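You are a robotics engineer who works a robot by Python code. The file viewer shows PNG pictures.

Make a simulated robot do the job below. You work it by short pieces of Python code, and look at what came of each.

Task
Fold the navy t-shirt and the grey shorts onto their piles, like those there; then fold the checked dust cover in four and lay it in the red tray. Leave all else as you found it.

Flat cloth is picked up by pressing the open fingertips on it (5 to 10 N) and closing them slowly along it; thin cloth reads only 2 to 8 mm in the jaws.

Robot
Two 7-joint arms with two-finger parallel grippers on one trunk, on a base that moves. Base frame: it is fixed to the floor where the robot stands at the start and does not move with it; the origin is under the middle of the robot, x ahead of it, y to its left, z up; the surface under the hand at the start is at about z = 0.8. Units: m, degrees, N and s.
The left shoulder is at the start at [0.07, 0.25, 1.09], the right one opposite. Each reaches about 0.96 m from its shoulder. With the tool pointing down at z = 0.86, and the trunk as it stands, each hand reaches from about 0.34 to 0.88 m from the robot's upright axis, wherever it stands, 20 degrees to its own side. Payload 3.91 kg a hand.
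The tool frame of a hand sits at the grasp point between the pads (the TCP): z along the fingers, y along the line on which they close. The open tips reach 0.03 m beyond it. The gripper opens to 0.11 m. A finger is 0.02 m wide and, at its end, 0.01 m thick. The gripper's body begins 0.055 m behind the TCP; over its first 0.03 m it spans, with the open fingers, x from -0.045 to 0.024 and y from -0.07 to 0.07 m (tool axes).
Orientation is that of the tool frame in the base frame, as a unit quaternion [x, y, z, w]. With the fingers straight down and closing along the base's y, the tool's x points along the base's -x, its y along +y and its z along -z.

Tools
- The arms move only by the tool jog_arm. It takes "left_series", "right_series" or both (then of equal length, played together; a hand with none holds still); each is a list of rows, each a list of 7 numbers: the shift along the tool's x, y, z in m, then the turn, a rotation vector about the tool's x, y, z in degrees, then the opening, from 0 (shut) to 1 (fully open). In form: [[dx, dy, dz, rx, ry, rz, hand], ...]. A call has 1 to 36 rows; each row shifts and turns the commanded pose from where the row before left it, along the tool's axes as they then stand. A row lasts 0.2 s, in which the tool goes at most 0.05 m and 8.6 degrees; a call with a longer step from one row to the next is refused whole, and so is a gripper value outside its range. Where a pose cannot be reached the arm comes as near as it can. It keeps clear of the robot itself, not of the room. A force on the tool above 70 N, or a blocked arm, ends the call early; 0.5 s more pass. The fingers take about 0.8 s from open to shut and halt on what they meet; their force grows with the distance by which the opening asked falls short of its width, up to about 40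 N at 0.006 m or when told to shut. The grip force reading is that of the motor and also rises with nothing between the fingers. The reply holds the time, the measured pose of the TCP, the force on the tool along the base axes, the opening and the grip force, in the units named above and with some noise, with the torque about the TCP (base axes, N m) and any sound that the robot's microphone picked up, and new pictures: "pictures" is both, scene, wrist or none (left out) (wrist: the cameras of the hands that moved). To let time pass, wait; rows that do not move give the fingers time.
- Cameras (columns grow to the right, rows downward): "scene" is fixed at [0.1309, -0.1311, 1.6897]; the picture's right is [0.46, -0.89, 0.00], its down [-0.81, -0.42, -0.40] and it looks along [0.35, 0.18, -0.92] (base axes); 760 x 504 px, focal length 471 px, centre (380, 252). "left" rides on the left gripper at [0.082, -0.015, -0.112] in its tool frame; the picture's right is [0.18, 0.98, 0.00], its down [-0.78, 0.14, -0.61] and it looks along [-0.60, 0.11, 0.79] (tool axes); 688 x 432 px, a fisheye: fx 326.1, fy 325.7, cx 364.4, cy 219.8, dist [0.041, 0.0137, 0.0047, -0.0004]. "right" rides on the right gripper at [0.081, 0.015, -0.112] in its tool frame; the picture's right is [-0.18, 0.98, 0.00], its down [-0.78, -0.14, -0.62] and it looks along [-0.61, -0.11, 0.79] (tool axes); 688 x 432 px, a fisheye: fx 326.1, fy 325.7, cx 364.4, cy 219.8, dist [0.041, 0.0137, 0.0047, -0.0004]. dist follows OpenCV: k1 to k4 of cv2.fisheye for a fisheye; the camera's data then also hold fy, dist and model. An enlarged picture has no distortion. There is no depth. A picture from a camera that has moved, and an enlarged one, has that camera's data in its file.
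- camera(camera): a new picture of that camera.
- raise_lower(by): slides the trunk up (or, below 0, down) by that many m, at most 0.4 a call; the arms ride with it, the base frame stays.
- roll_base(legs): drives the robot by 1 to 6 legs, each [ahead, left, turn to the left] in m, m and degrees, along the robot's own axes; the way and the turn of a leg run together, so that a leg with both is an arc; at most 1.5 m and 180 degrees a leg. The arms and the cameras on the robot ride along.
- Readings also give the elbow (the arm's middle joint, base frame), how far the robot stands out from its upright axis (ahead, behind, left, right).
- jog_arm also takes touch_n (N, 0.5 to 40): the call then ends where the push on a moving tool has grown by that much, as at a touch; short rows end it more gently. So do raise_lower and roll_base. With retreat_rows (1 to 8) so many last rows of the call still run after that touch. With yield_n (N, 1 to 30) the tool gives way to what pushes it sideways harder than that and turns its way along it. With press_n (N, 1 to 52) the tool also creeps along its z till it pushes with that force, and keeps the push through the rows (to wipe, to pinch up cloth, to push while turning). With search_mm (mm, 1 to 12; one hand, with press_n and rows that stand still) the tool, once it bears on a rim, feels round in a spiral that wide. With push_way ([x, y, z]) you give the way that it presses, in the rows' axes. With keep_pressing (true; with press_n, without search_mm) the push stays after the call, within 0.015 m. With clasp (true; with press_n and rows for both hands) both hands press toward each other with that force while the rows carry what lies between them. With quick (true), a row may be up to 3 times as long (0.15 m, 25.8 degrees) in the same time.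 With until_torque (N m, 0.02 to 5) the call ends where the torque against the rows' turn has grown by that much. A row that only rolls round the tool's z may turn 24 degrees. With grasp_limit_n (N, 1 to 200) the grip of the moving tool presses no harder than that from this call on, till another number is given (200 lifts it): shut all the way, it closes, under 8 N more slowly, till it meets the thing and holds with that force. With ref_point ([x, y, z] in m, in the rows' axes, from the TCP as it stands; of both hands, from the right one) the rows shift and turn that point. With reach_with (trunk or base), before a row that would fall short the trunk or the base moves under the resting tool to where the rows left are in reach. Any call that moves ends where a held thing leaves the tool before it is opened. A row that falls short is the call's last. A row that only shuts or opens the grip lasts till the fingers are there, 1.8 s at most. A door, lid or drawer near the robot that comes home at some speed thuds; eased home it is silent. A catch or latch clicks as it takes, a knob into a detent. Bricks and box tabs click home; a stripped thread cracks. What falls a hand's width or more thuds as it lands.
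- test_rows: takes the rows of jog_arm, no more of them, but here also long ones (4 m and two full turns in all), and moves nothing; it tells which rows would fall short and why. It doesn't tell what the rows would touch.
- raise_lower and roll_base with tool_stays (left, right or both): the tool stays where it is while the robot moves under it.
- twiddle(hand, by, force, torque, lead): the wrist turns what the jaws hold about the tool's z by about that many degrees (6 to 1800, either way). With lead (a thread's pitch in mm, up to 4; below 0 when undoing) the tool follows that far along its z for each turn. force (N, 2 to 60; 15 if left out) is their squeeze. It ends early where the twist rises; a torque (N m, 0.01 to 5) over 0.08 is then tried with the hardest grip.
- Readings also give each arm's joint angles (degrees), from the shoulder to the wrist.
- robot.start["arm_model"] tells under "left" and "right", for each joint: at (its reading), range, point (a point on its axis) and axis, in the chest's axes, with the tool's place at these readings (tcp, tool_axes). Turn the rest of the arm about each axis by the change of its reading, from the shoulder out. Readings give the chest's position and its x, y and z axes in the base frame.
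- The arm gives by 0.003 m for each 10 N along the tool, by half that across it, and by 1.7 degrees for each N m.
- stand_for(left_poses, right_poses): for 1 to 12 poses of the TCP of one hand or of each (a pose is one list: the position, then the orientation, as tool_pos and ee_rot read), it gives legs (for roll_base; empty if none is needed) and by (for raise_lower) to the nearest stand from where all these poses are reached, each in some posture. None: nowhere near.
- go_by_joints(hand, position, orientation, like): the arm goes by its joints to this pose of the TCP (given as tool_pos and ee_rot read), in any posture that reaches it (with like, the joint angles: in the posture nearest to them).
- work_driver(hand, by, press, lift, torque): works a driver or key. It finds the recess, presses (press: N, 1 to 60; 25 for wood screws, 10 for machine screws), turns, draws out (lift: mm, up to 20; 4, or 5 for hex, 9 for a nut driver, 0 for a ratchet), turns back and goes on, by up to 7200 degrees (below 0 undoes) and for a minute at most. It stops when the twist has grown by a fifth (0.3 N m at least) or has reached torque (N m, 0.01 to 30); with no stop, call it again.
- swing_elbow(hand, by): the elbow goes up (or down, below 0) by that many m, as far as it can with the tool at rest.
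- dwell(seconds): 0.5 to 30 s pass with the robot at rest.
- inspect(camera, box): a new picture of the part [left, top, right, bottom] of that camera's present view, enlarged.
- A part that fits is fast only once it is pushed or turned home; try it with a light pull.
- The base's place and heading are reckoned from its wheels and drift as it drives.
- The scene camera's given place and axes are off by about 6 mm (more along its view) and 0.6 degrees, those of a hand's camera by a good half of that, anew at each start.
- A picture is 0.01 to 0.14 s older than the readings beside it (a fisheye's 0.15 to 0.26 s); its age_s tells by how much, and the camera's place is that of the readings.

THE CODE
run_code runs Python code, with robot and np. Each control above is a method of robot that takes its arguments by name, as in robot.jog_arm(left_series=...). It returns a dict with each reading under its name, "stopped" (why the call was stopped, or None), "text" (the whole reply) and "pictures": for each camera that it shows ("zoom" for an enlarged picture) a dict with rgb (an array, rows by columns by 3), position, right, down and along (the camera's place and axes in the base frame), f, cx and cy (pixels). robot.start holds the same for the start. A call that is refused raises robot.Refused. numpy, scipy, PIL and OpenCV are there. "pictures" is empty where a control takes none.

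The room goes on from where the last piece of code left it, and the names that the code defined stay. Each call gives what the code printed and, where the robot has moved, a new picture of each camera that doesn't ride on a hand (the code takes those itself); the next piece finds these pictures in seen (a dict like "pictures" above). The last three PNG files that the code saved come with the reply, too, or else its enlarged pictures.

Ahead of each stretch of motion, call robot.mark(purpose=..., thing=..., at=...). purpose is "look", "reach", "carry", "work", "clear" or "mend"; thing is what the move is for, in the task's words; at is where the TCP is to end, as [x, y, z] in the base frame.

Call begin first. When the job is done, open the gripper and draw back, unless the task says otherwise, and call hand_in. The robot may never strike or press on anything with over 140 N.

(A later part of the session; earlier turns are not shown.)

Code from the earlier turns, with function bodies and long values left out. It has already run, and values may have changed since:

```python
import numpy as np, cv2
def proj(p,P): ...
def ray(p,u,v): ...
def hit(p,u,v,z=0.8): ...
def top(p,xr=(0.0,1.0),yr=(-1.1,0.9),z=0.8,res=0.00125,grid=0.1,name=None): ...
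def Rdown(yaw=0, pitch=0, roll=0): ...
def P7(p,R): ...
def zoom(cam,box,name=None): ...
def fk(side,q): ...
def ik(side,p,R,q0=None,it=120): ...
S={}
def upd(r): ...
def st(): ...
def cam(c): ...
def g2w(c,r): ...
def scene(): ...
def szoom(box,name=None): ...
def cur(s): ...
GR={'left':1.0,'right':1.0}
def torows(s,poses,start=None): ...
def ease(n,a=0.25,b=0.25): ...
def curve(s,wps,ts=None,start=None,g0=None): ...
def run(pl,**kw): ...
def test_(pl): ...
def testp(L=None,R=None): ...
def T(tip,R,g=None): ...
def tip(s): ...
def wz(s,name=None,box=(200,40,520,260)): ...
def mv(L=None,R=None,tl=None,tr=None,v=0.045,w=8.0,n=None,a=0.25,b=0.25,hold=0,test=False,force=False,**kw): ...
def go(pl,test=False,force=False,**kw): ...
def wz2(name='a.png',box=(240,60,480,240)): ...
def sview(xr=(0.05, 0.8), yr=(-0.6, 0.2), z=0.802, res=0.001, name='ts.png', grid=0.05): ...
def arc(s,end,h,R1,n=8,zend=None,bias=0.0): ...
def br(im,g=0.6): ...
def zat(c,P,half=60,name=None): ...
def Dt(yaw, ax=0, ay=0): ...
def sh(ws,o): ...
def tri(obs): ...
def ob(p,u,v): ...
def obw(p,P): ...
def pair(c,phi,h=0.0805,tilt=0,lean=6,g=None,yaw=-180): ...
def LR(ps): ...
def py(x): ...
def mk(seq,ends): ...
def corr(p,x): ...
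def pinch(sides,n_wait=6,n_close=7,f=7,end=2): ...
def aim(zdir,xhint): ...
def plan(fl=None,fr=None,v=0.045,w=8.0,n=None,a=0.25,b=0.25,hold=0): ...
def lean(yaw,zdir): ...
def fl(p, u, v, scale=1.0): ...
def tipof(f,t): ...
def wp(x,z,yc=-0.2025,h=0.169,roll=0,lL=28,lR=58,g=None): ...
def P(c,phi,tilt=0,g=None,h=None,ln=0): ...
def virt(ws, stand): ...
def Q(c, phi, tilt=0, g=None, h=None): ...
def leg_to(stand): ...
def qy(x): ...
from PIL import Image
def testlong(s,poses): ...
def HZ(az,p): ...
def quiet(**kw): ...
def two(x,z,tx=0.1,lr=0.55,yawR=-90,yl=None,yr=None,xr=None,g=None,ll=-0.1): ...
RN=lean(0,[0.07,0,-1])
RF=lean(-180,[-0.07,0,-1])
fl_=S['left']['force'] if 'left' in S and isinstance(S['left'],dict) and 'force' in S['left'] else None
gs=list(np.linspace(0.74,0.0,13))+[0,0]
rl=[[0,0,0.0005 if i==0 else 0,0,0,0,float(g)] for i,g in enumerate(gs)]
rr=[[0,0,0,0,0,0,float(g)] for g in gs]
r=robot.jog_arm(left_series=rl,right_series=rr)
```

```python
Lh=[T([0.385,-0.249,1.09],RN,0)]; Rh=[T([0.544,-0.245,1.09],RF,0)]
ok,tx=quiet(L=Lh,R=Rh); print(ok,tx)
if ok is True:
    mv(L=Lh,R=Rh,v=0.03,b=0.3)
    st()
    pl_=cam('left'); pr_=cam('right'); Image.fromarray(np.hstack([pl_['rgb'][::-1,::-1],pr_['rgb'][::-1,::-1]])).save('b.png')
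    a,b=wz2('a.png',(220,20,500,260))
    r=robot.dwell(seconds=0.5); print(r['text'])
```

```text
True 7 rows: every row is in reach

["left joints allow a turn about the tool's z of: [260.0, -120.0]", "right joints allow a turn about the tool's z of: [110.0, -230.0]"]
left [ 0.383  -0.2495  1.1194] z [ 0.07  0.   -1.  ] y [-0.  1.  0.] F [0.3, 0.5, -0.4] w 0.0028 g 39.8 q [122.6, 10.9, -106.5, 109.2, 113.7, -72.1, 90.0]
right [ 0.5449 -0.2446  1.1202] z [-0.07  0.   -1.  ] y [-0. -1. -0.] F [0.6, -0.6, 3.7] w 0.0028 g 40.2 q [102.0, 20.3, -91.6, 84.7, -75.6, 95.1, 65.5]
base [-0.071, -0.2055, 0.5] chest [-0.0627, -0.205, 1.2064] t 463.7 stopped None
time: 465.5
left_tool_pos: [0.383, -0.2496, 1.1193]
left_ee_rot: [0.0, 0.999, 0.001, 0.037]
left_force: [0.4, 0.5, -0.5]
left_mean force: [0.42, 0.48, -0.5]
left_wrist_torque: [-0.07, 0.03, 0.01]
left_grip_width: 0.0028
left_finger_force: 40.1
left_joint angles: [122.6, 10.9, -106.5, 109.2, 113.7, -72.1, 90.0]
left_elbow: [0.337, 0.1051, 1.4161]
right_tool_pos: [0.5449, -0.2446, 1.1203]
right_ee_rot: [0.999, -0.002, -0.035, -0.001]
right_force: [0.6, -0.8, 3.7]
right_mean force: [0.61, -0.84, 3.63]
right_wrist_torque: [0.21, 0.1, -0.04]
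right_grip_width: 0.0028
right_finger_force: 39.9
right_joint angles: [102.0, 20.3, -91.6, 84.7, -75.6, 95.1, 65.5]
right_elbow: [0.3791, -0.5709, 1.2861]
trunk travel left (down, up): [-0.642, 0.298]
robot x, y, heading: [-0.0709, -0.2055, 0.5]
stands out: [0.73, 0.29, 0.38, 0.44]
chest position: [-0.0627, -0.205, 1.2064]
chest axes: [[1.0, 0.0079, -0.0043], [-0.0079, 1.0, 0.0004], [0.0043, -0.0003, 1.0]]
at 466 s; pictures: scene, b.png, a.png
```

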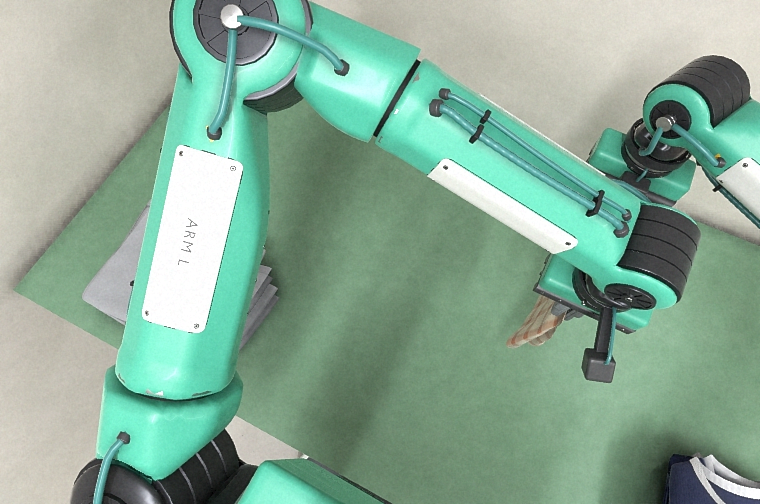

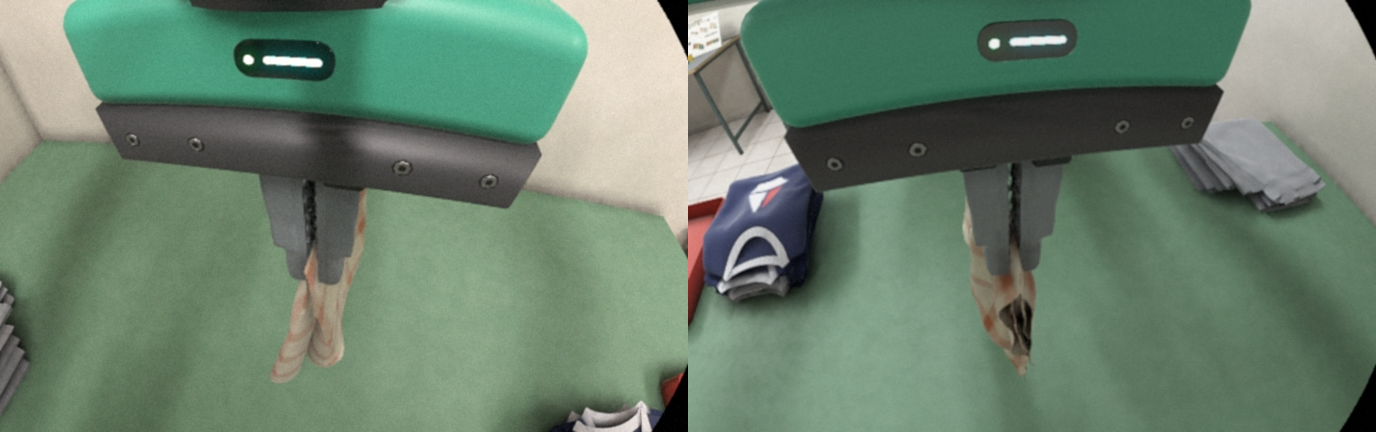

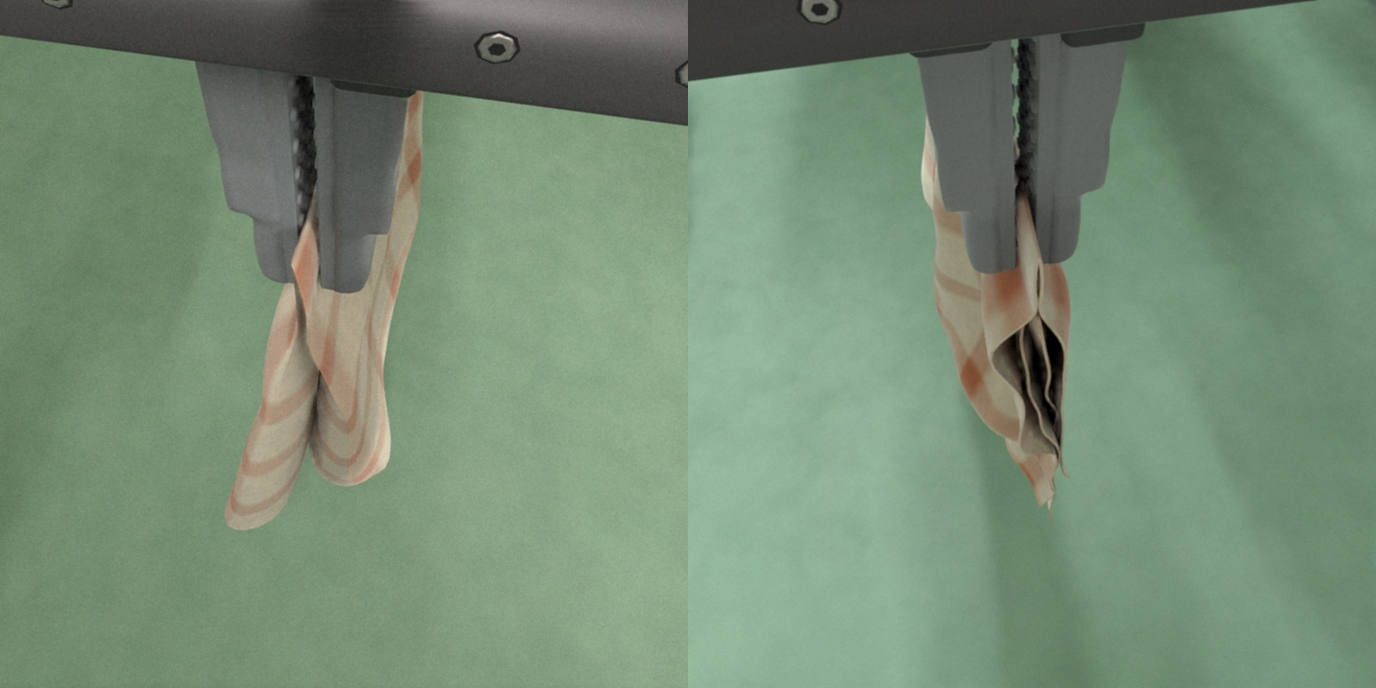

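```python
def lay(xn,xf,y,z,tilt,g=None):
    t=np.tan(np.radians(tilt))
    return (T([xn,y,z],lean(0,[0.07,t,-1]),g),T([xf,y,z],lean(-180,[-0.07,t,-1]),g))
XN,XF=0.195,0.354
pth=[lay(XN,XF,-0.845,1.05,0),lay(XN,XF,-0.845,0.97,3),lay(XN,XF,-0.9125,0.939,18),lay(XN,XF,-0.965,0.885,32),lay(XN,XF,-0.985,0.845,38)]
for stand in [[-0.26,-0.80,0],[-0.26,-0.86,0],[-0.30,-0.80,0],[-0.30,-0.86,0],[-0.22,-0.80,0]]:
    Lv=virt([p[0] for p in pth],stand); Rv=virt([p[1] for p in pth],stand)
    print(stand,quiet(L=Lv,R=Rv))
```

```text
[-0.26, -0.8, 0] (False, '10 rows: left hand would fall short: row 9, 10 (row 9: joint 2, 6 at its end (1 is at the shoulder); short by 0.02 m and 3.0 degrees; no clear posture reaches the last pose from here; it does with the base -0.071 m ahead and -0.071 to the left; it does with the tool turned by [-15.0, 0.0, -1.0] degr')
[-0.26, -0.86, 0] (True, '11 rows: every row is in reach\n')
[-0.3, -0.8, 0] (False, '10 rows: left hand would fall short: row 9, 10 (row 9: joint 2, 6 at its end (1 is at the shoulder); short by 0.024 m and 3.0 degrees; no clear posture reaches the last pose from here; it does with the base 0.0 m ahead and -0.1 to the left; it does with the tool turned by [-15.0, 0.0, -1.0] degrees ')
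[-0.3, -0.86, 0] (True, '11 rows: every row is in reach\n')
[-0.22, -0.8, 0] (False, '10 rows: left hand would fall short: row 9, 10 (row 9: joint 2, 6 at its end (1 is at the shoulder); short by 0.019 m and 3.0 degrees; no clear posture reaches the last pose from here; it does with the base -0.071 m ahead and -0.071 to the left; it does with the tool turned by [-15.0, 0.0, -1.0] deg')
at 466 s; pictures: scene
```

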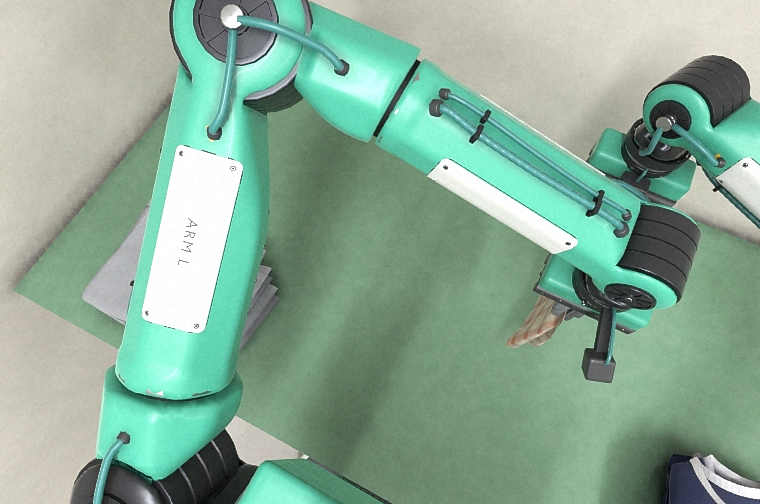

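```python
for p_ in [(-0.55,-1.2,0),(0.03,-1.2,0),(-0.55,-0.6,0),(-0.27,-0.9,0),(-0.27,-1.35,0),(-0.27,-1.35,0.8)]:
    print(p_,np.round(proj(pr_,np.array(p_))))
print('far table leg',hit(pr_,*fl(pr_,740-688,152),0.0))
z5=zoom('right',(540,200,688,432)); Image.fromarray(z5['rgb'][::-1,::-1]).save('z5.png')
for stand in [[-0.27,-0.89,0]]:
    Lv=virt([p[0] for p in pth],stand); Rv=virt([p[1] for p in pth],stand)
    print(stand,quiet(L=Lv,R=Rv))
```

```text
(-0.55, -1.2, 0) [569. 204.]
(0.03, -1.2, 0) [592. 106.]
(-0.55, -0.6, 0) [467. 219.]
(-0.27, -0.9, 0) [528. 167.]
(-0.27, -1.35, 0) [605. 158.]
(-0.27, -1.35, 0.8) [708. 281.]
far table leg [-1.51564706 -2.13048205  0.        ]
[-0.27, -0.89, 0] (True, '12 rows: every row is in reach\n')
at 466 s; pictures: scene, z5.png
```

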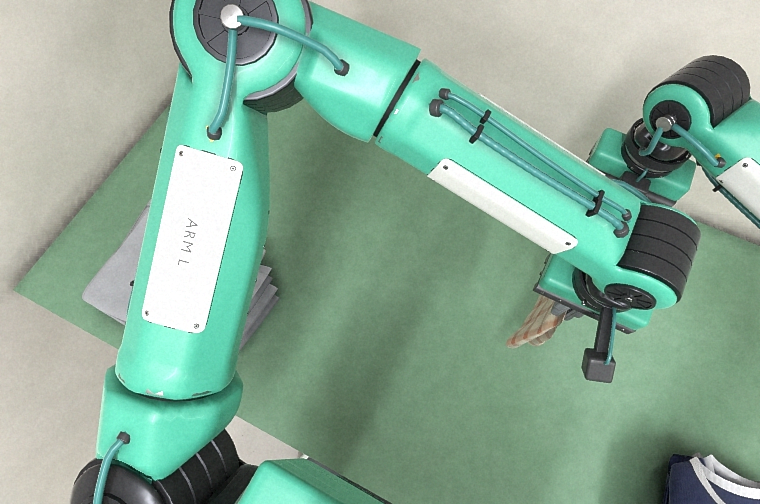

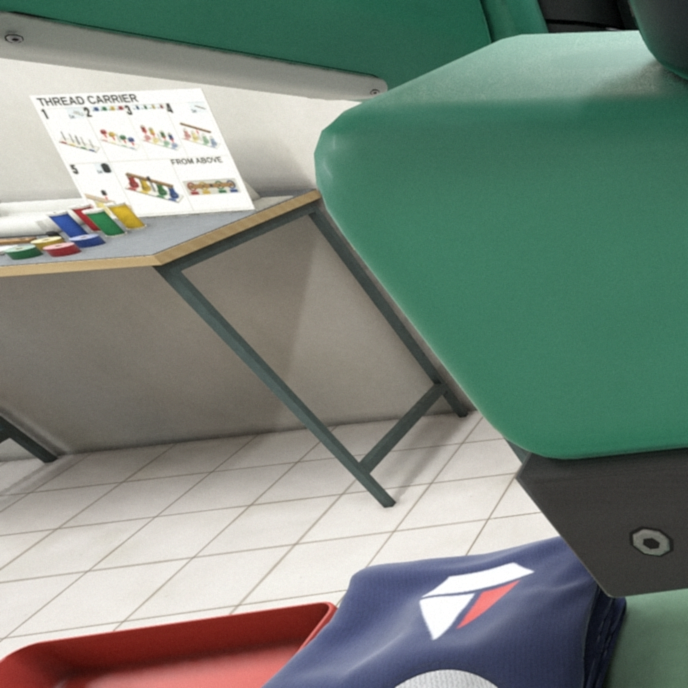

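```python
robot.mark(purpose='carry',thing='checked dust cover',at=[0.19,-0.92,1.12])
r=robot.roll_base(legs=[leg_to([-0.27,-0.885,0])]); upd(r); st()
pl_=cam('left'); pr_=cam('right'); Image.fromarray(np.hstack([pl_['rgb'][::-1,::-1],pr_['rgb'][::-1,::-1]])).save('b.png')
```

```text
left [ 0.1806 -0.9432  1.1193] z [ 0.07  0.   -1.  ] y [0. 1. 0.] F [0.4, 0.6, -0.4] w 0.0028 g 39.7 q [122.6, 10.9, -106.5, 109.2, 113.7, -72.1, 90.0]
right [ 0.3425 -0.9389  1.1202] z [-0.07 -0.   -1.  ] y [-0.01 -1.    0.  ] F [0.5, -1.0, 3.6] w 0.0028 g 39.9 q [102.1, 20.2, -91.7, 84.7, -75.8, 95.1, 65.6]
base [-0.2741, -0.8997, 0.5] chest [-0.265, -0.8976, 1.2064] t 469.9 stopped None
at 471 s; pictures: scene, b.png
```

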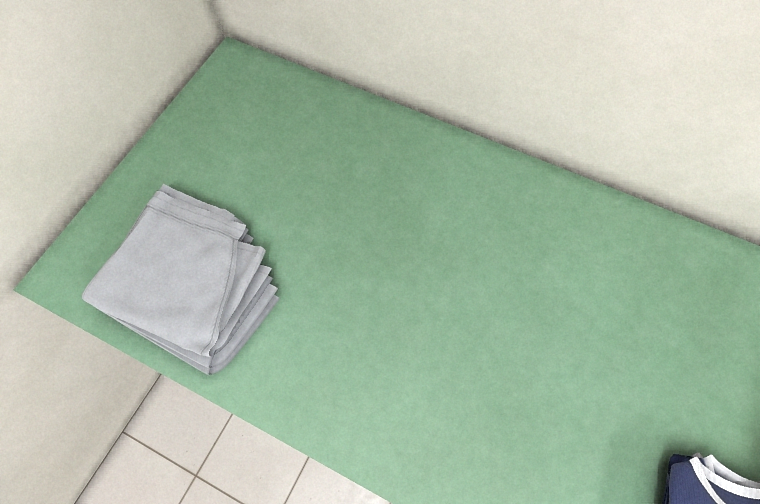

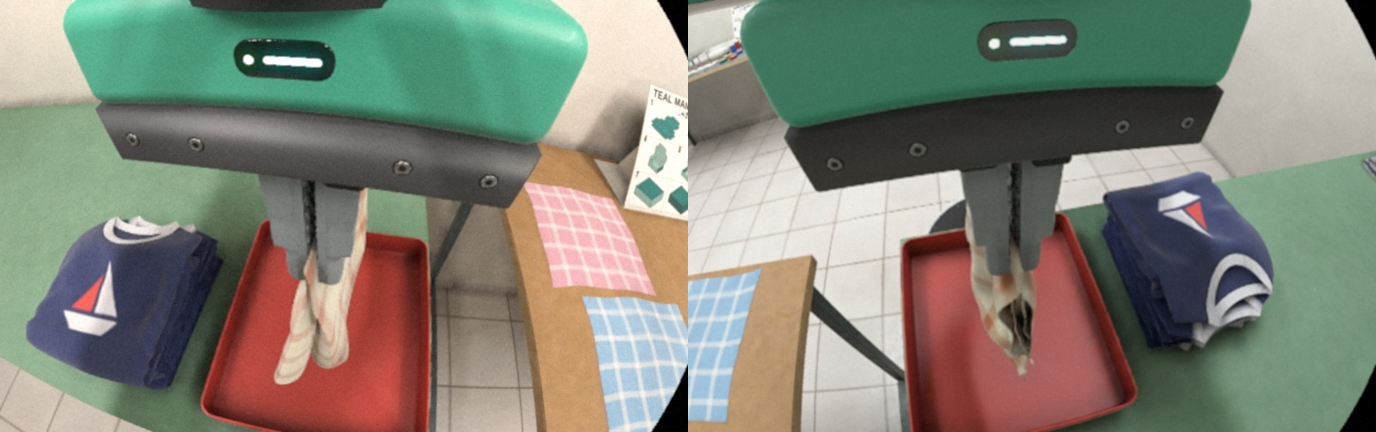

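```python
def o2(p,u,v): return ob(p,*fl(p,u,v))
print('near +y',tri([o2(pl_,205,411),o2(pr_,1066-688,214)]))
print('far +y',tri([o2(pl_,265,222),o2(pr_,1135-688,398)]))
za=zoom('left',(230,0,500,230)); zb=zoom('right',(220,0,490,230))
Image.fromarray(np.hstack([br(za['rgb'][::-1,::-1],0.7),br(zb['rgb'][::-1,::-1],0.7)])).save('a.png')
top(pl_,(0.05,0.5),(-1.2,-0.7),z=0.84,res=0.0008,grid=0.05,name='t1.png')
top(pr_,(0.05,0.5),(-1.2,-0.7),z=0.84,res=0.0008,grid=0.05,name='t2.png')
```

```text
near +y (array([ 0.11115684, -0.81547663,  0.83588058]), [0.0061, 0.0061])
far +y (array([ 0.40125873, -0.81027909,  0.83470452]), [0.004, 0.004])
at 471 s; pictures: a.png, t1.png, t2.png
```

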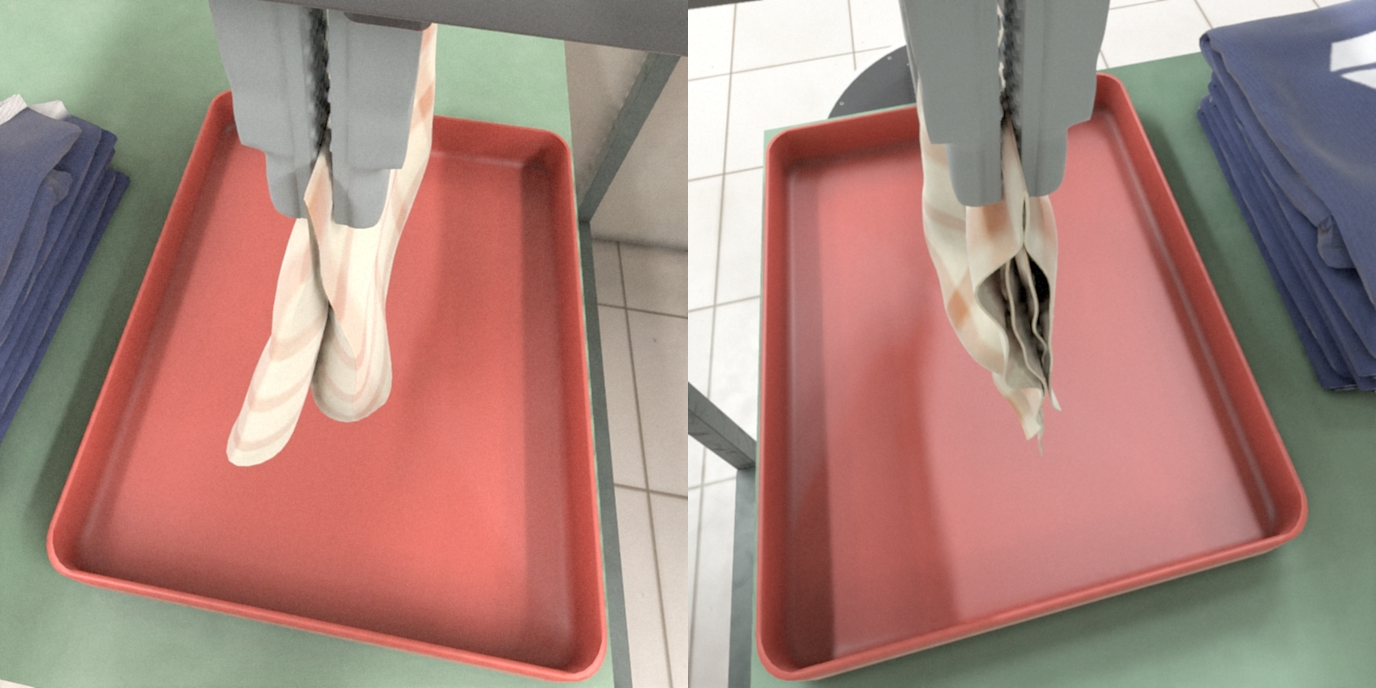

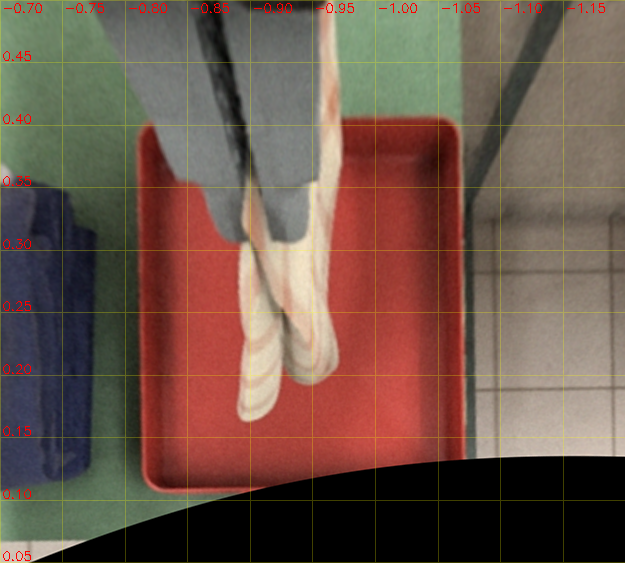

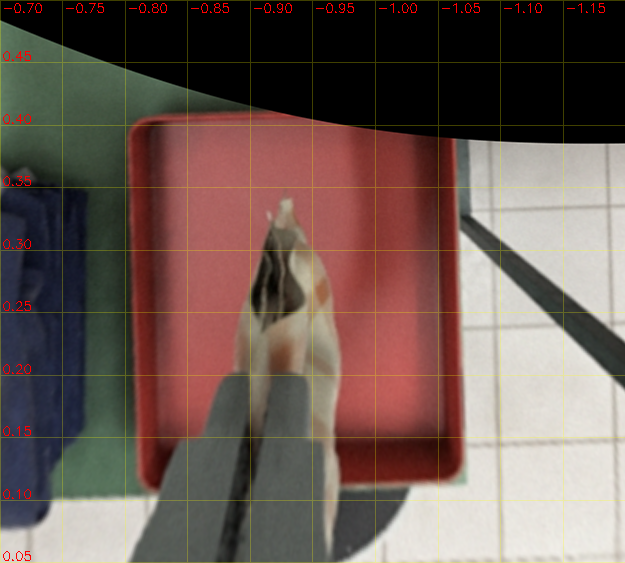

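```python
XN,XF=0.180,0.339
pth=[lay(XN,XF,-0.875,1.045,0),lay(XN,XF,-0.853,0.99,2),lay(XN,XF,-0.878,0.962,9),lay(XN,XF,-0.93,0.94,20),lay(XN,XF,-0.986,0.884,34),lay(XN,XF,-1.008,0.832,42)]
L_=[p[0] for p in pth]; R_=[p[1] for p in pth]
ok,tx=quiet(L=L_,R=R_,v=0.02); print(ok,tx)
if ok is True:
    robot.mark(purpose='carry',thing='checked dust cover',at=list(np.round(L_[-1][0],3)))
    mv(L=L_,R=R_,v=0.018,b=0.25)
    st()
    pl_=cam('left'); pr_=cam('right'); Image.fromarray(np.hstack([pl_['rgb'][::-1,::-1],pr_['rgb'][::-1,::-1]])).save('b.png')
    a,b=wz2('a.png',(220,20,560,280))
```

```text
True 25 rows: every row is in reach

["left joints allow a turn about the tool's z of: [260.0, -80.0]", "right joints allow a turn about the tool's z of: [180.0, -200.0]"]
left [ 0.1787 -1.0282  0.8544] z [ 0.05  0.67 -0.74] y [-0.02  0.75  0.67] F [-0.2, 0.5, -0.1] w 0.0028 g 39.6 q [83.6, -23.2, -117.7, 68.7, 92.0, -106.3, 92.6]
right [ 0.3409 -1.0282  0.8541] z [-0.05  0.67 -0.74] y [-0.02 -0.74 -0.67] F [0.8, -0.8, 3.8] w 0.0028 g 40.0 q [64.5, 42.6, -83.0, 87.7, -70.6, 54.3, 30.1]
base [-0.2741, -0.8996, 0.5] chest [-0.2648, -0.8992, 1.2057] t 477.1 stopped None
at 479 s; pictures: scene, b.png, a.png
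```

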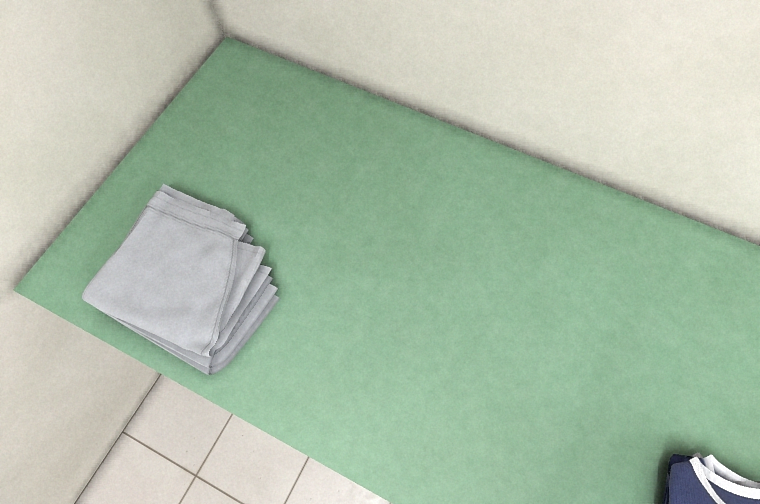

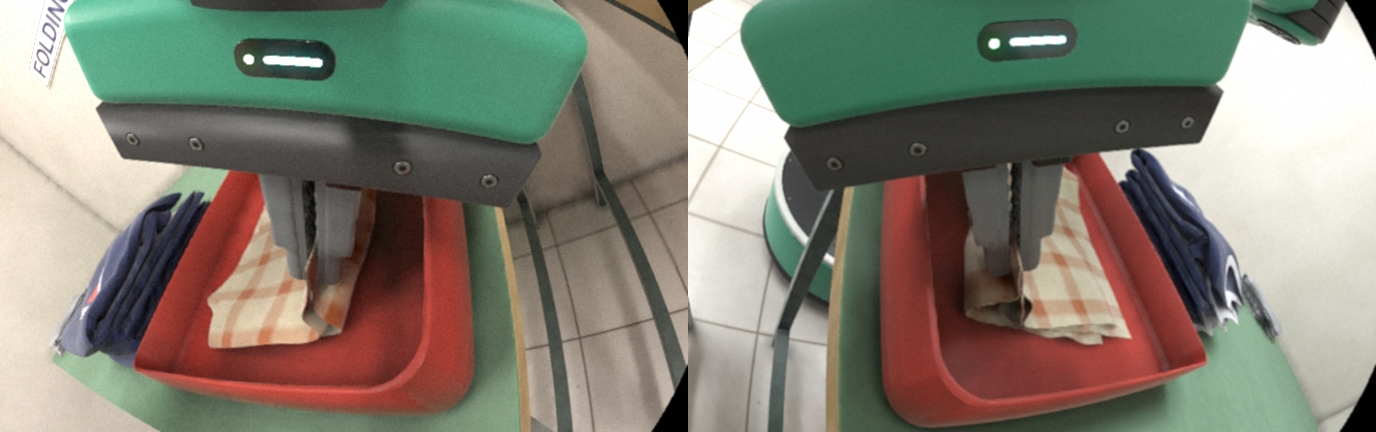

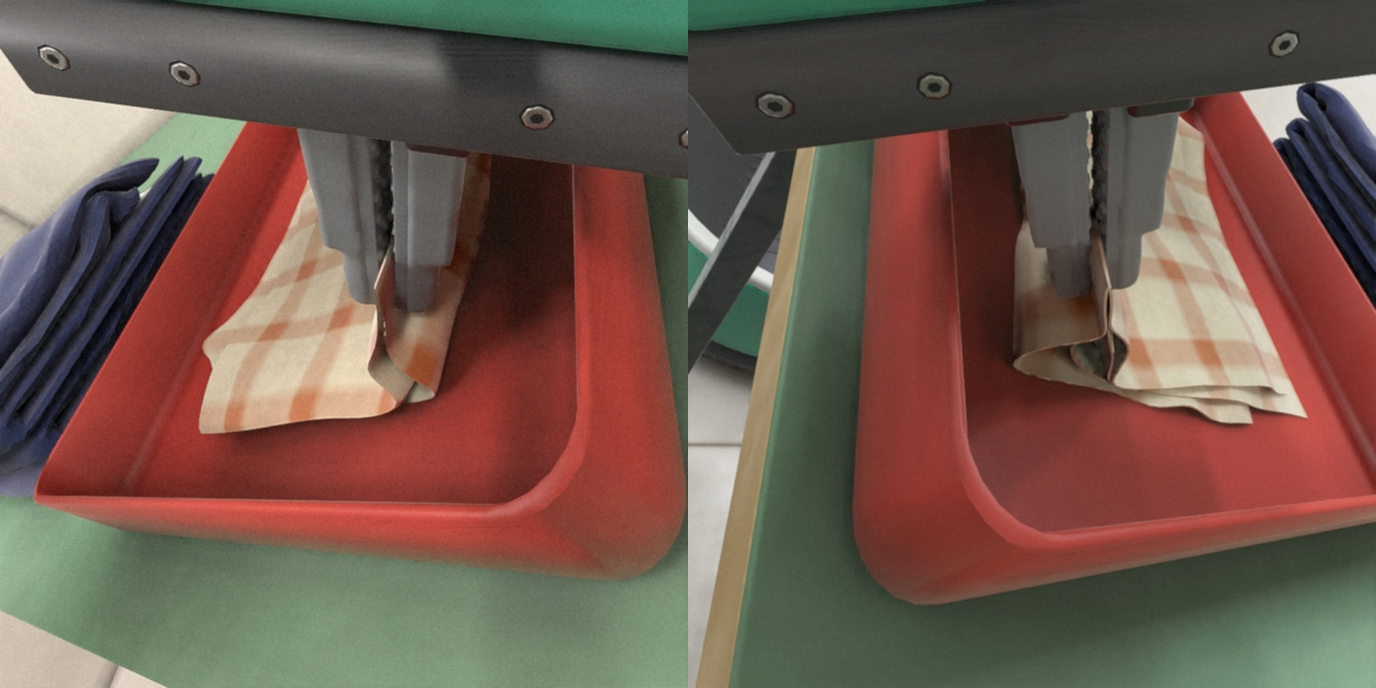

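```python
for nm,uv,z in [('far top1',(1287,395),0.812),('far top2',(1306,416),0.808),('far bot1',(1251,422),0.805),('far bot2',(1250,405),0.807),('far bulge',(1015,362),0.815)]:
    print(nm,np.round(hit(b,*fl(b,uv[0]-688,uv[1]),z),3))
for nm,uv,z in [('near top',(201,432),0.812),('near hump',(203,345),0.82),('near bulge',(435,395),0.812)]:
    print(nm,np.round(hit(a,*fl(a,*uv),z),3))
za=zoom('left',(330,60,500,200)); zb=zoom('right',(230,60,430,200))
Image.fromarray(np.hstack([br(za['rgb'][::-1,::-1],0.7),br(zb['rgb'][::-1,::-1],0.7)])).save('a.png')
```

```text
far top1 [ 0.358 -0.876  0.812]
far top2 [ 0.364 -0.858  0.808]
far bot1 [ 0.369 -0.903  0.805]
far bot2 [ 0.362 -0.902  0.807]
far bulge [ 0.365 -1.028  0.815]
near top [ 0.143 -0.883  0.812]
near hump [ 0.181 -0.864  0.82 ]
near bulge [ 0.147 -1.01   0.812]
at 479 s; pictures: a.png
```

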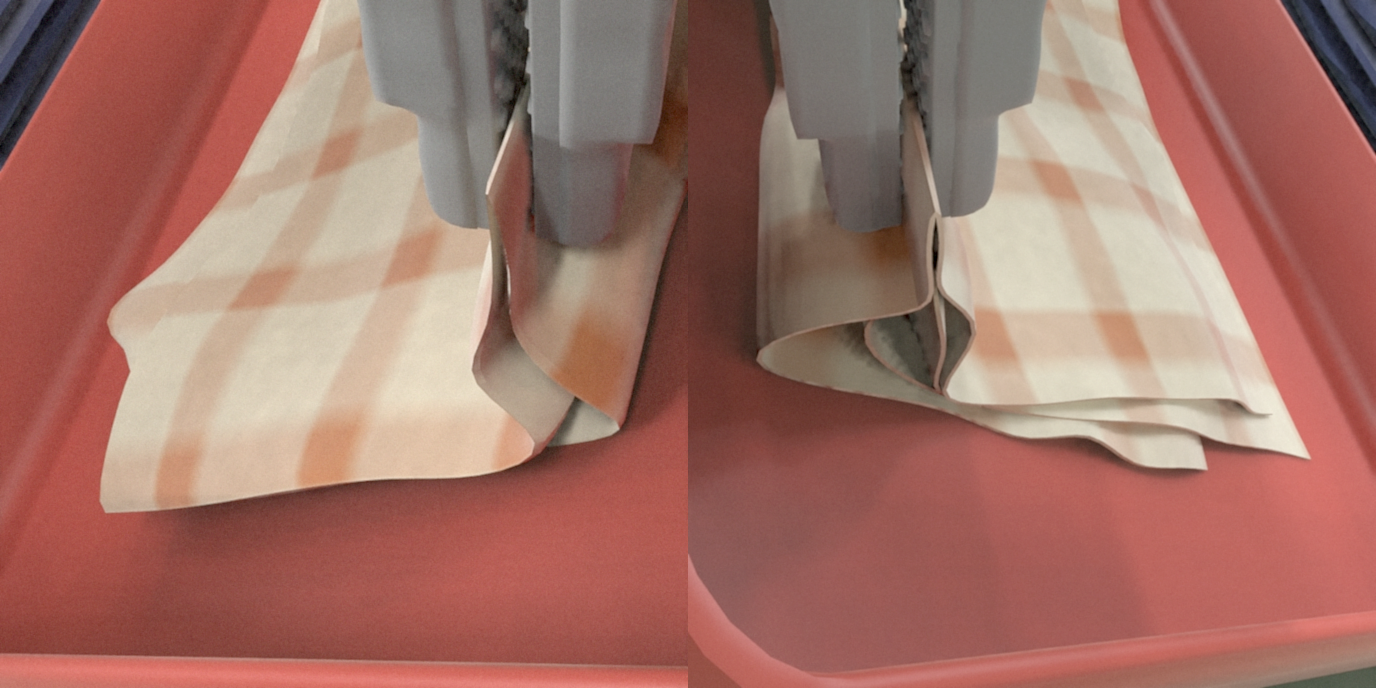

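```python
p=lay(XN,XF,-1.025,0.847,40)
ok,tx=quiet(L=[p[0]],R=[p[1]],v=0.008); print(ok,tx)
if ok is True:
    robot.mark(purpose='work',thing='checked dust cover',at=list(np.round(p[0][0],3)))
    mv(L=[p[0]],R=[p[1]],v=0.008)
    st()
    a=zoom('left',(290,40,520,220)); b=zoom('right',(210,40,460,220))
    Image.fromarray(np.hstack([br(a['rgb'][::-1,::-1],0.7),br(b['rgb'][::-1,::-1],0.7)])).save('a.png')
```

```text
True 4 rows: every row is in reach

["left joints allow a turn about the tool's z of: [260.0, -80.0]", "right joints allow a turn about the tool's z of: [180.0, -200.0]"]
left [ 0.1786 -1.0445  0.8693] z [ 0.06  0.64 -0.76] y [-0.02  0.76  0.64] F [-0.2, 0.5, -0.4] w 0.0028 g 40.1 q [82.5, -23.3, -113.4, 67.8, 89.0, -108.7, 92.0]
right [ 0.3406 -1.0439  0.8696] z [-0.05  0.64 -0.76] y [-0.02 -0.77 -0.64] F [1.0, -0.9, 3.5] w 0.0028 g 40.3 q [66.5, 44.3, -83.4, 89.0, -71.1, 56.6, 31.8]
base [-0.2741, -0.8996, 0.5] chest [-0.2648, -0.8993, 1.206] t 480.3 stopped None
at 480 s; pictures: scene, a.png
```

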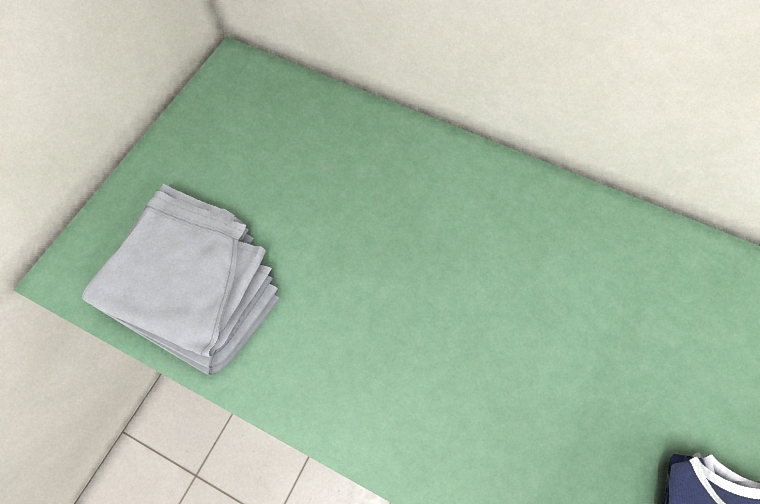

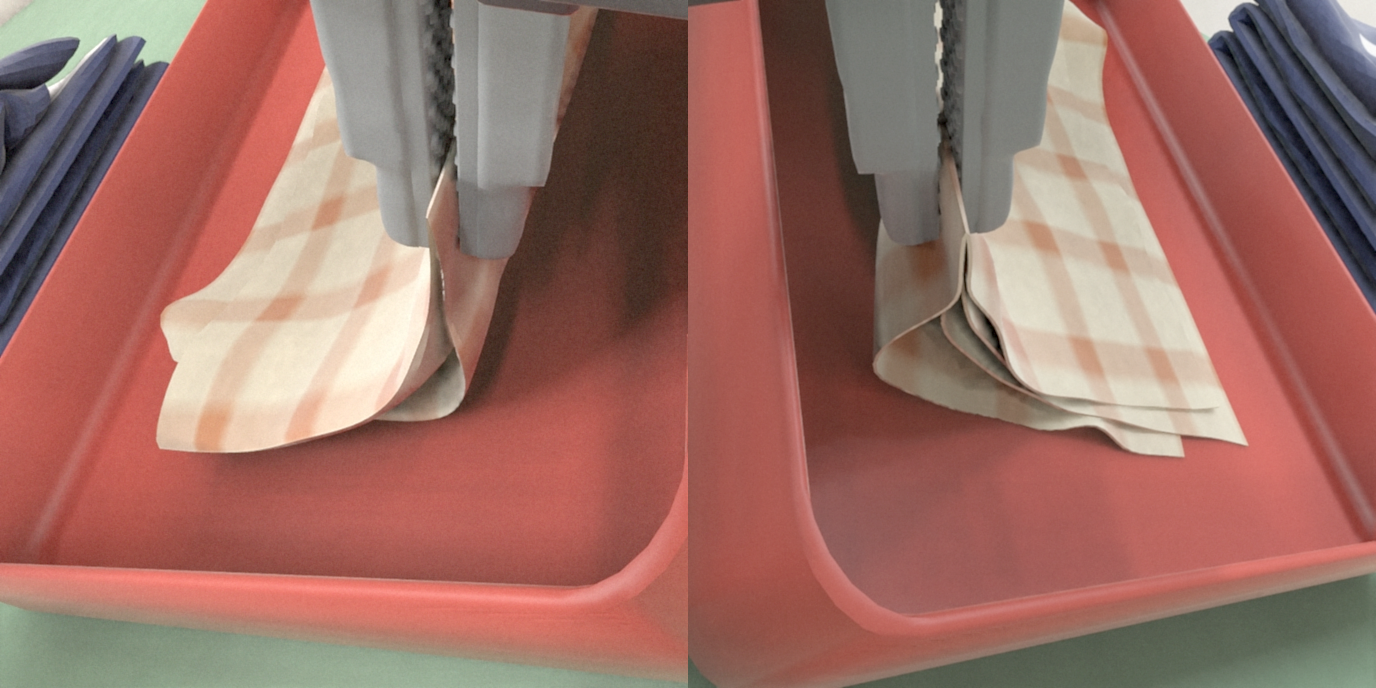

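```python
pth=[lay(XN,XF,-0.995,0.915,32),lay(XN,XF,-0.94,0.975,22),lay(XN,XF,-0.878,0.975,20)]
L_=[p[0] for p in pth]; R_=[p[1] for p in pth]
ok,tx=quiet(L=L_,R=R_,v=0.02); print(ok,tx)
if ok is True:
    robot.mark(purpose='mend',thing='checked dust cover',at=list(np.round(L_[-1][0],3)))
    mv(L=L_,R=R_,v=0.02,b=0.35)
    st()
    a=zoom('left',(250,20,520,220)); b=zoom('right',(210,20,480,220))
    Image.fromarray(np.hstack([br(a['rgb'][::-1,::-1],0.7),br(b['rgb'][::-1,::-1],0.7)])).save('a.png')
```

```text
True 15 rows: every row is in reach

["left joints allow a turn about the tool's z of: [270.0, -70.0]", "right joints allow a turn about the tool's z of: [110.0, -230.0]"]
left [ 0.1776 -0.8885  1.0039] z [ 0.06  0.34 -0.94] y [-0.01  0.94  0.34] F [0.5, 0.7, -0.2] w 0.0028 g 39.7 q [101.7, 9.7, -104.6, 110.2, 95.5, -94.5, 98.0]
right [ 0.3401 -0.887   1.0027] z [-0.06  0.34 -0.94] y [-0.01 -0.94 -0.34] F [0.5, -1.1, 3.8] w 0.0028 g 40.5 q [87.3, 22.9, -89.6, 88.7, -80.9, 72.4, 64.0]
base [-0.2741, -0.8996, 0.5] chest [-0.2645, -0.8971, 1.2061] t 484.0 stopped None
at 485 s; pictures: scene, a.png
```

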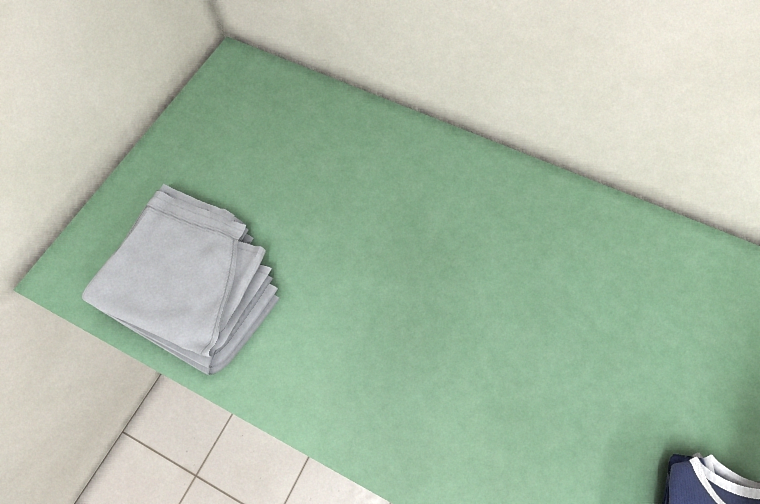

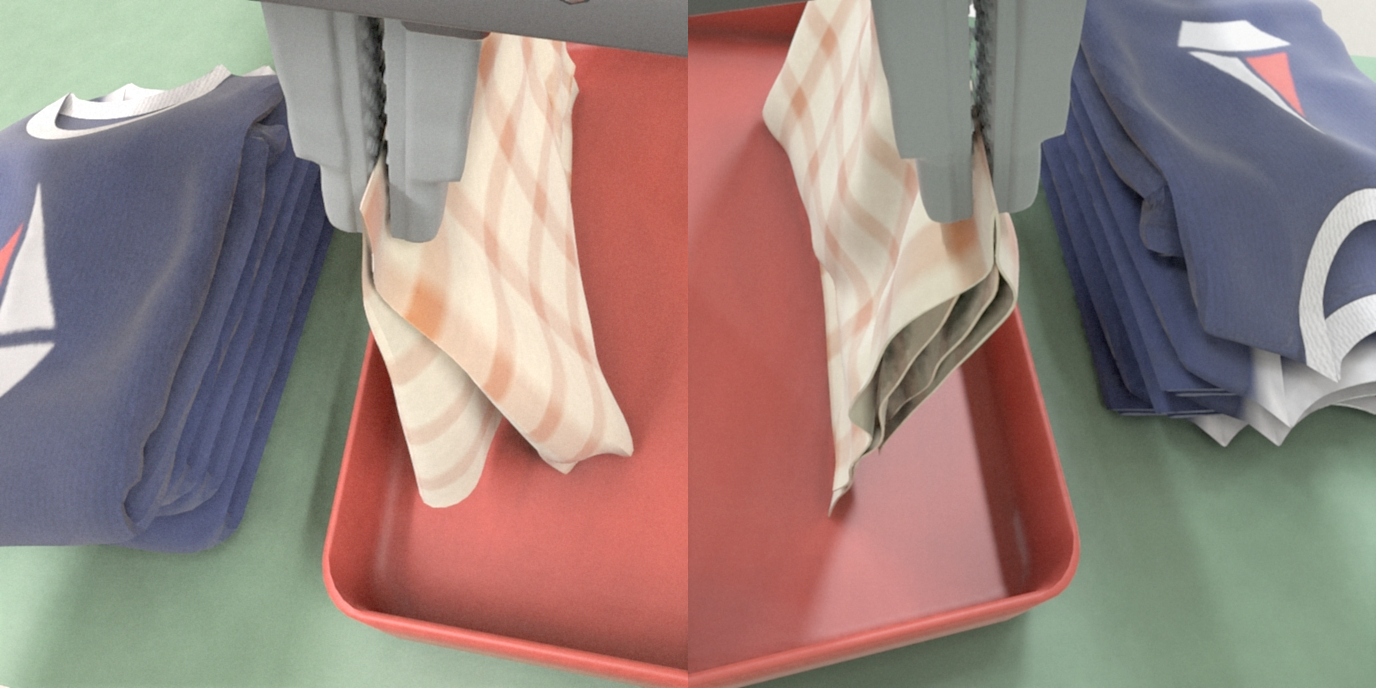

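```python
def atx(p,u,v,x):
    o,d=ob(p,*fl(p,u,v)); o=np.array(o); d=np.array(d); return np.round(o+d*(x-o[0])/d[0],3)
def atz(p,u,v,z): return np.round(hit(p,*fl(p,u,v),z),3)
for nm,uv in [('far tip',(832,515)),('far top1',(880,450))]:
    print(nm,[atz(b,uv[0]-688,uv[1],z) for z in (0.805,0.82,0.835,0.85)])
for nm,uv in [('near +y',(440,506)),('near -y a',(566,473)),('near -y b',(632,452))]:
    print(nm,[atz(a,*uv,z) for z in (0.805,0.82,0.835,0.85)])
print(tri([ob(a,*fl(a,632,452)),ob(b,*fl(b,763-688,115))]))
print(tri([ob(a,*fl(a,578,90)),ob(b,*fl(b,832-688,515))]))
```

```text
far tip [array([ 0.366, -0.881,  0.805]), array([ 0.369, -0.884,  0.82 ]), array([ 0.372, -0.887,  0.835]), array([ 0.375, -0.89 ,  0.85 ])]
far top1 [array([ 0.346, -0.861,  0.805]), array([ 0.35 , -0.865,  0.82 ]), array([ 0.354, -0.869,  0.835]), array([ 0.358, -0.873,  0.85 ])]
near +y [array([ 0.148, -0.84 ,  0.805]), array([ 0.145, -0.845,  0.82 ]), array([ 0.142, -0.85 ,  0.835]), array([ 0.139, -0.855,  0.85 ])]
near -y a [array([ 0.165, -0.888,  0.805]), array([ 0.161, -0.89 ,  0.82 ]), array([ 0.157, -0.893,  0.835]), array([ 0.153, -0.896,  0.85 ])]
near -y b [array([ 0.175, -0.912,  0.805]), array([ 0.17 , -0.913,  0.82 ]), array([ 0.166, -0.915,  0.835]), array([ 0.161, -0.916,  0.85 ])]
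(array([ 0.17486839, -0.90973907,  0.80406482]), [0.0021, 0.0021])
(array([ 0.36503181, -0.88363962,  0.80127557]), [0.0034, 0.0034])
at 485 s; pictures: none, as the robot has not moved
```

```python
p=lay(XN,XF,-0.868,1.0,20); q=lay(XN,XF,-0.848,0.998,20)
mv(L=[p[0],q[0]],R=[p[1],q[1]],v=0.012,b=0.4)
robot.dwell(seconds=0.5)
st()
a=zoom('left',(250,20,520,220)); b=zoom('right',(210,20,480,220))
Image.fromarray(np.hstack([br(a['rgb'][::-1,::-1],0.7),br(b['rgb'][::-1,::-1],0.7)])).save('a.png')
```

```text
["left joints allow a turn about the tool's z of: [260.0, -100.0]", "right joints allow a turn about the tool's z of: [110.0, -230.0]"]
left [ 0.1776 -0.8582  1.0263] z [ 0.06  0.34 -0.94] y [-0.01  0.94  0.34] F [0.8, 0.5, -0.5] w 0.0028 g 40.3 q [103.6, 14.5, -103.3, 113.8, 96.6, -96.0, 96.7]
right [ 0.3408 -0.8588  1.0259] z [-0.07  0.34 -0.94] y [-0.01 -0.94 -0.34] F [0.2, -1.0, 3.6] w 0.0028 g 40.1 q [89.1, 19.0, -88.6, 85.8, -79.4, 74.6, 65.5]
base [-0.2741, -0.8996, 0.5] chest [-0.2644, -0.8969, 1.2062] t 487.8 stopped None
at 489 s; pictures: scene, a.png
```

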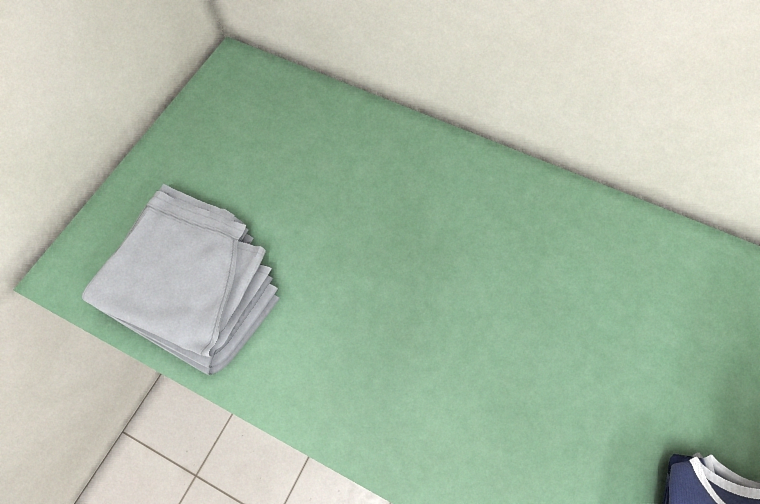

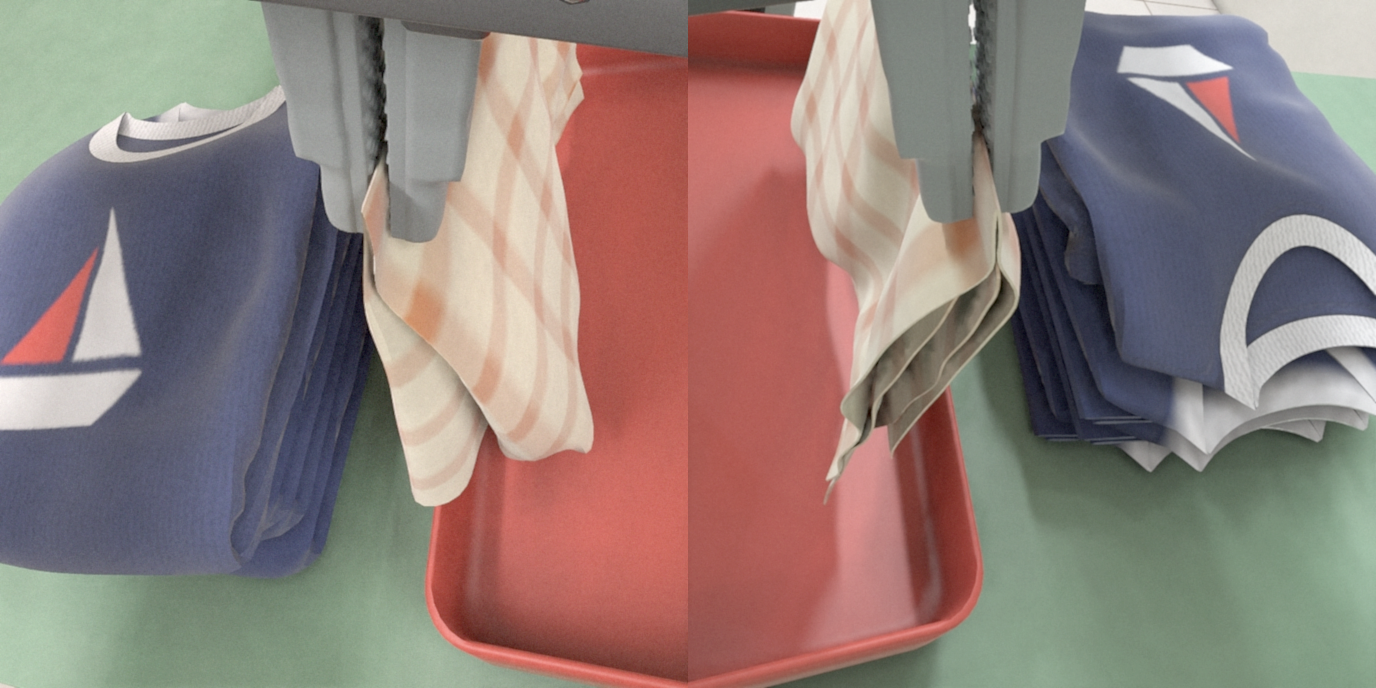

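```python
for nm,uv in [('far tip',(826,503)),('far top1',(891,456))]:
    print(nm,[atz(b,uv[0]-688,uv[1],z) for z in (0.82,0.835,0.85,0.865)])
for nm,uv in [('near +y',(425,505)),('near -y a',(525,461)),('near -y b',(590,450))]:
    print(nm,[atz(a,*uv,z) for z in (0.82,0.835,0.85,0.865)])
print(tri([ob(a,*fl(a,590,450)),ob(b,*fl(b,792-688,125))]))
print(tri([ob(a,*fl(a,582,98)),ob(b,*fl(b,826-688,503))]))
print(tri([ob(a,*fl(a,582,78)),ob(b,*fl(b,826-688,503))]))
```

```text
far tip [array([ 0.359, -0.853,  0.82 ]), array([ 0.362, -0.856,  0.835]), array([ 0.366, -0.859,  0.85 ]), array([ 0.369, -0.862,  0.865])]
far top1 [array([ 0.345, -0.827,  0.82 ]), array([ 0.349, -0.831,  0.835]), array([ 0.353, -0.835,  0.85 ]), array([ 0.358, -0.839,  0.865])]
near +y [array([ 0.149, -0.802,  0.82 ]), array([ 0.146, -0.807,  0.835]), array([ 0.143, -0.812,  0.85 ]), array([ 0.14 , -0.818,  0.865])]
near -y a [array([ 0.169, -0.841,  0.82 ]), array([ 0.165, -0.844,  0.835]), array([ 0.161, -0.847,  0.85 ]), array([ 0.157, -0.851,  0.865])]
near -y b [array([ 0.176, -0.866,  0.82 ]), array([ 0.171, -0.868,  0.835]), array([ 0.167, -0.87 ,  0.85 ]), array([ 0.163, -0.872,  0.865])]
(array([ 0.17489116, -0.86500337,  0.82301777]), [0.0011, 0.0011])
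(array([ 0.35951624, -0.85660158,  0.82244838]), [0.0027, 0.0027])
(array([ 0.36256391, -0.85875288,  0.83550312]), [0.0024, 0.0024])
at 489 s; pictures: none, as the robot has not moved
```

```python
pth=[lay(XN,XF,-0.858,0.984,20),lay(XN,XF,-0.89,0.974,22),lay(XN,XF,-0.935,0.956,27),lay(XN,XF,-0.975,0.923,33),lay(XN,XF,-1.003,0.878,39),lay(XN,XF,-1.014,0.838,42)]
L_=[p[0] for p in pth]; R_=[p[1] for p in pth]
ok,tx=quiet(L=L_,R=R_,v=0.016); print(ok,tx)
if ok is True:
    robot.mark(purpose='carry',thing='checked dust cover',at=list(np.round(L_[-1][0],3)))
    mv(L=L_,R=R_,v=0.016,b=0.25)
    st()
    a=zoom('left',(290,40,520,220)); b=zoom('right',(210,40,460,220))
    Image.fromarray(np.hstack([br(a['rgb'][::-1,::-1],0.7),br(b['rgb'][::-1,::-1],0.7)])).save('a.png')
```

```text
True 21 rows: every row is in reach

["left joints allow a turn about the tool's z of: [260.0, -80.0]", "right joints allow a turn about the tool's z of: [180.0, -200.0]"]
left [ 0.1772 -1.034   0.8588] z [ 0.06  0.67 -0.74] y [-0.02  0.74  0.67] F [-0.2, 0.5, 0.0] w 0.0028 g 39.8 q [81.9, -23.3, -115.4, 67.9, 89.2, -108.9, 92.0]
right [ 0.3398 -1.0335  0.8605] z [-0.04  0.67 -0.74] y [-0.02 -0.75 -0.67] F [0.9, -1.1, 3.5] w 0.0028 g 40.1 q [64.8, 43.5, -82.8, 88.6, -70.8, 54.6, 30.9]
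base [-0.2741, -0.8996, 0.5] chest [-0.265, -0.8989, 1.2067] t 493.9 stopped None
at 494 s; pictures: scene, a.png
```

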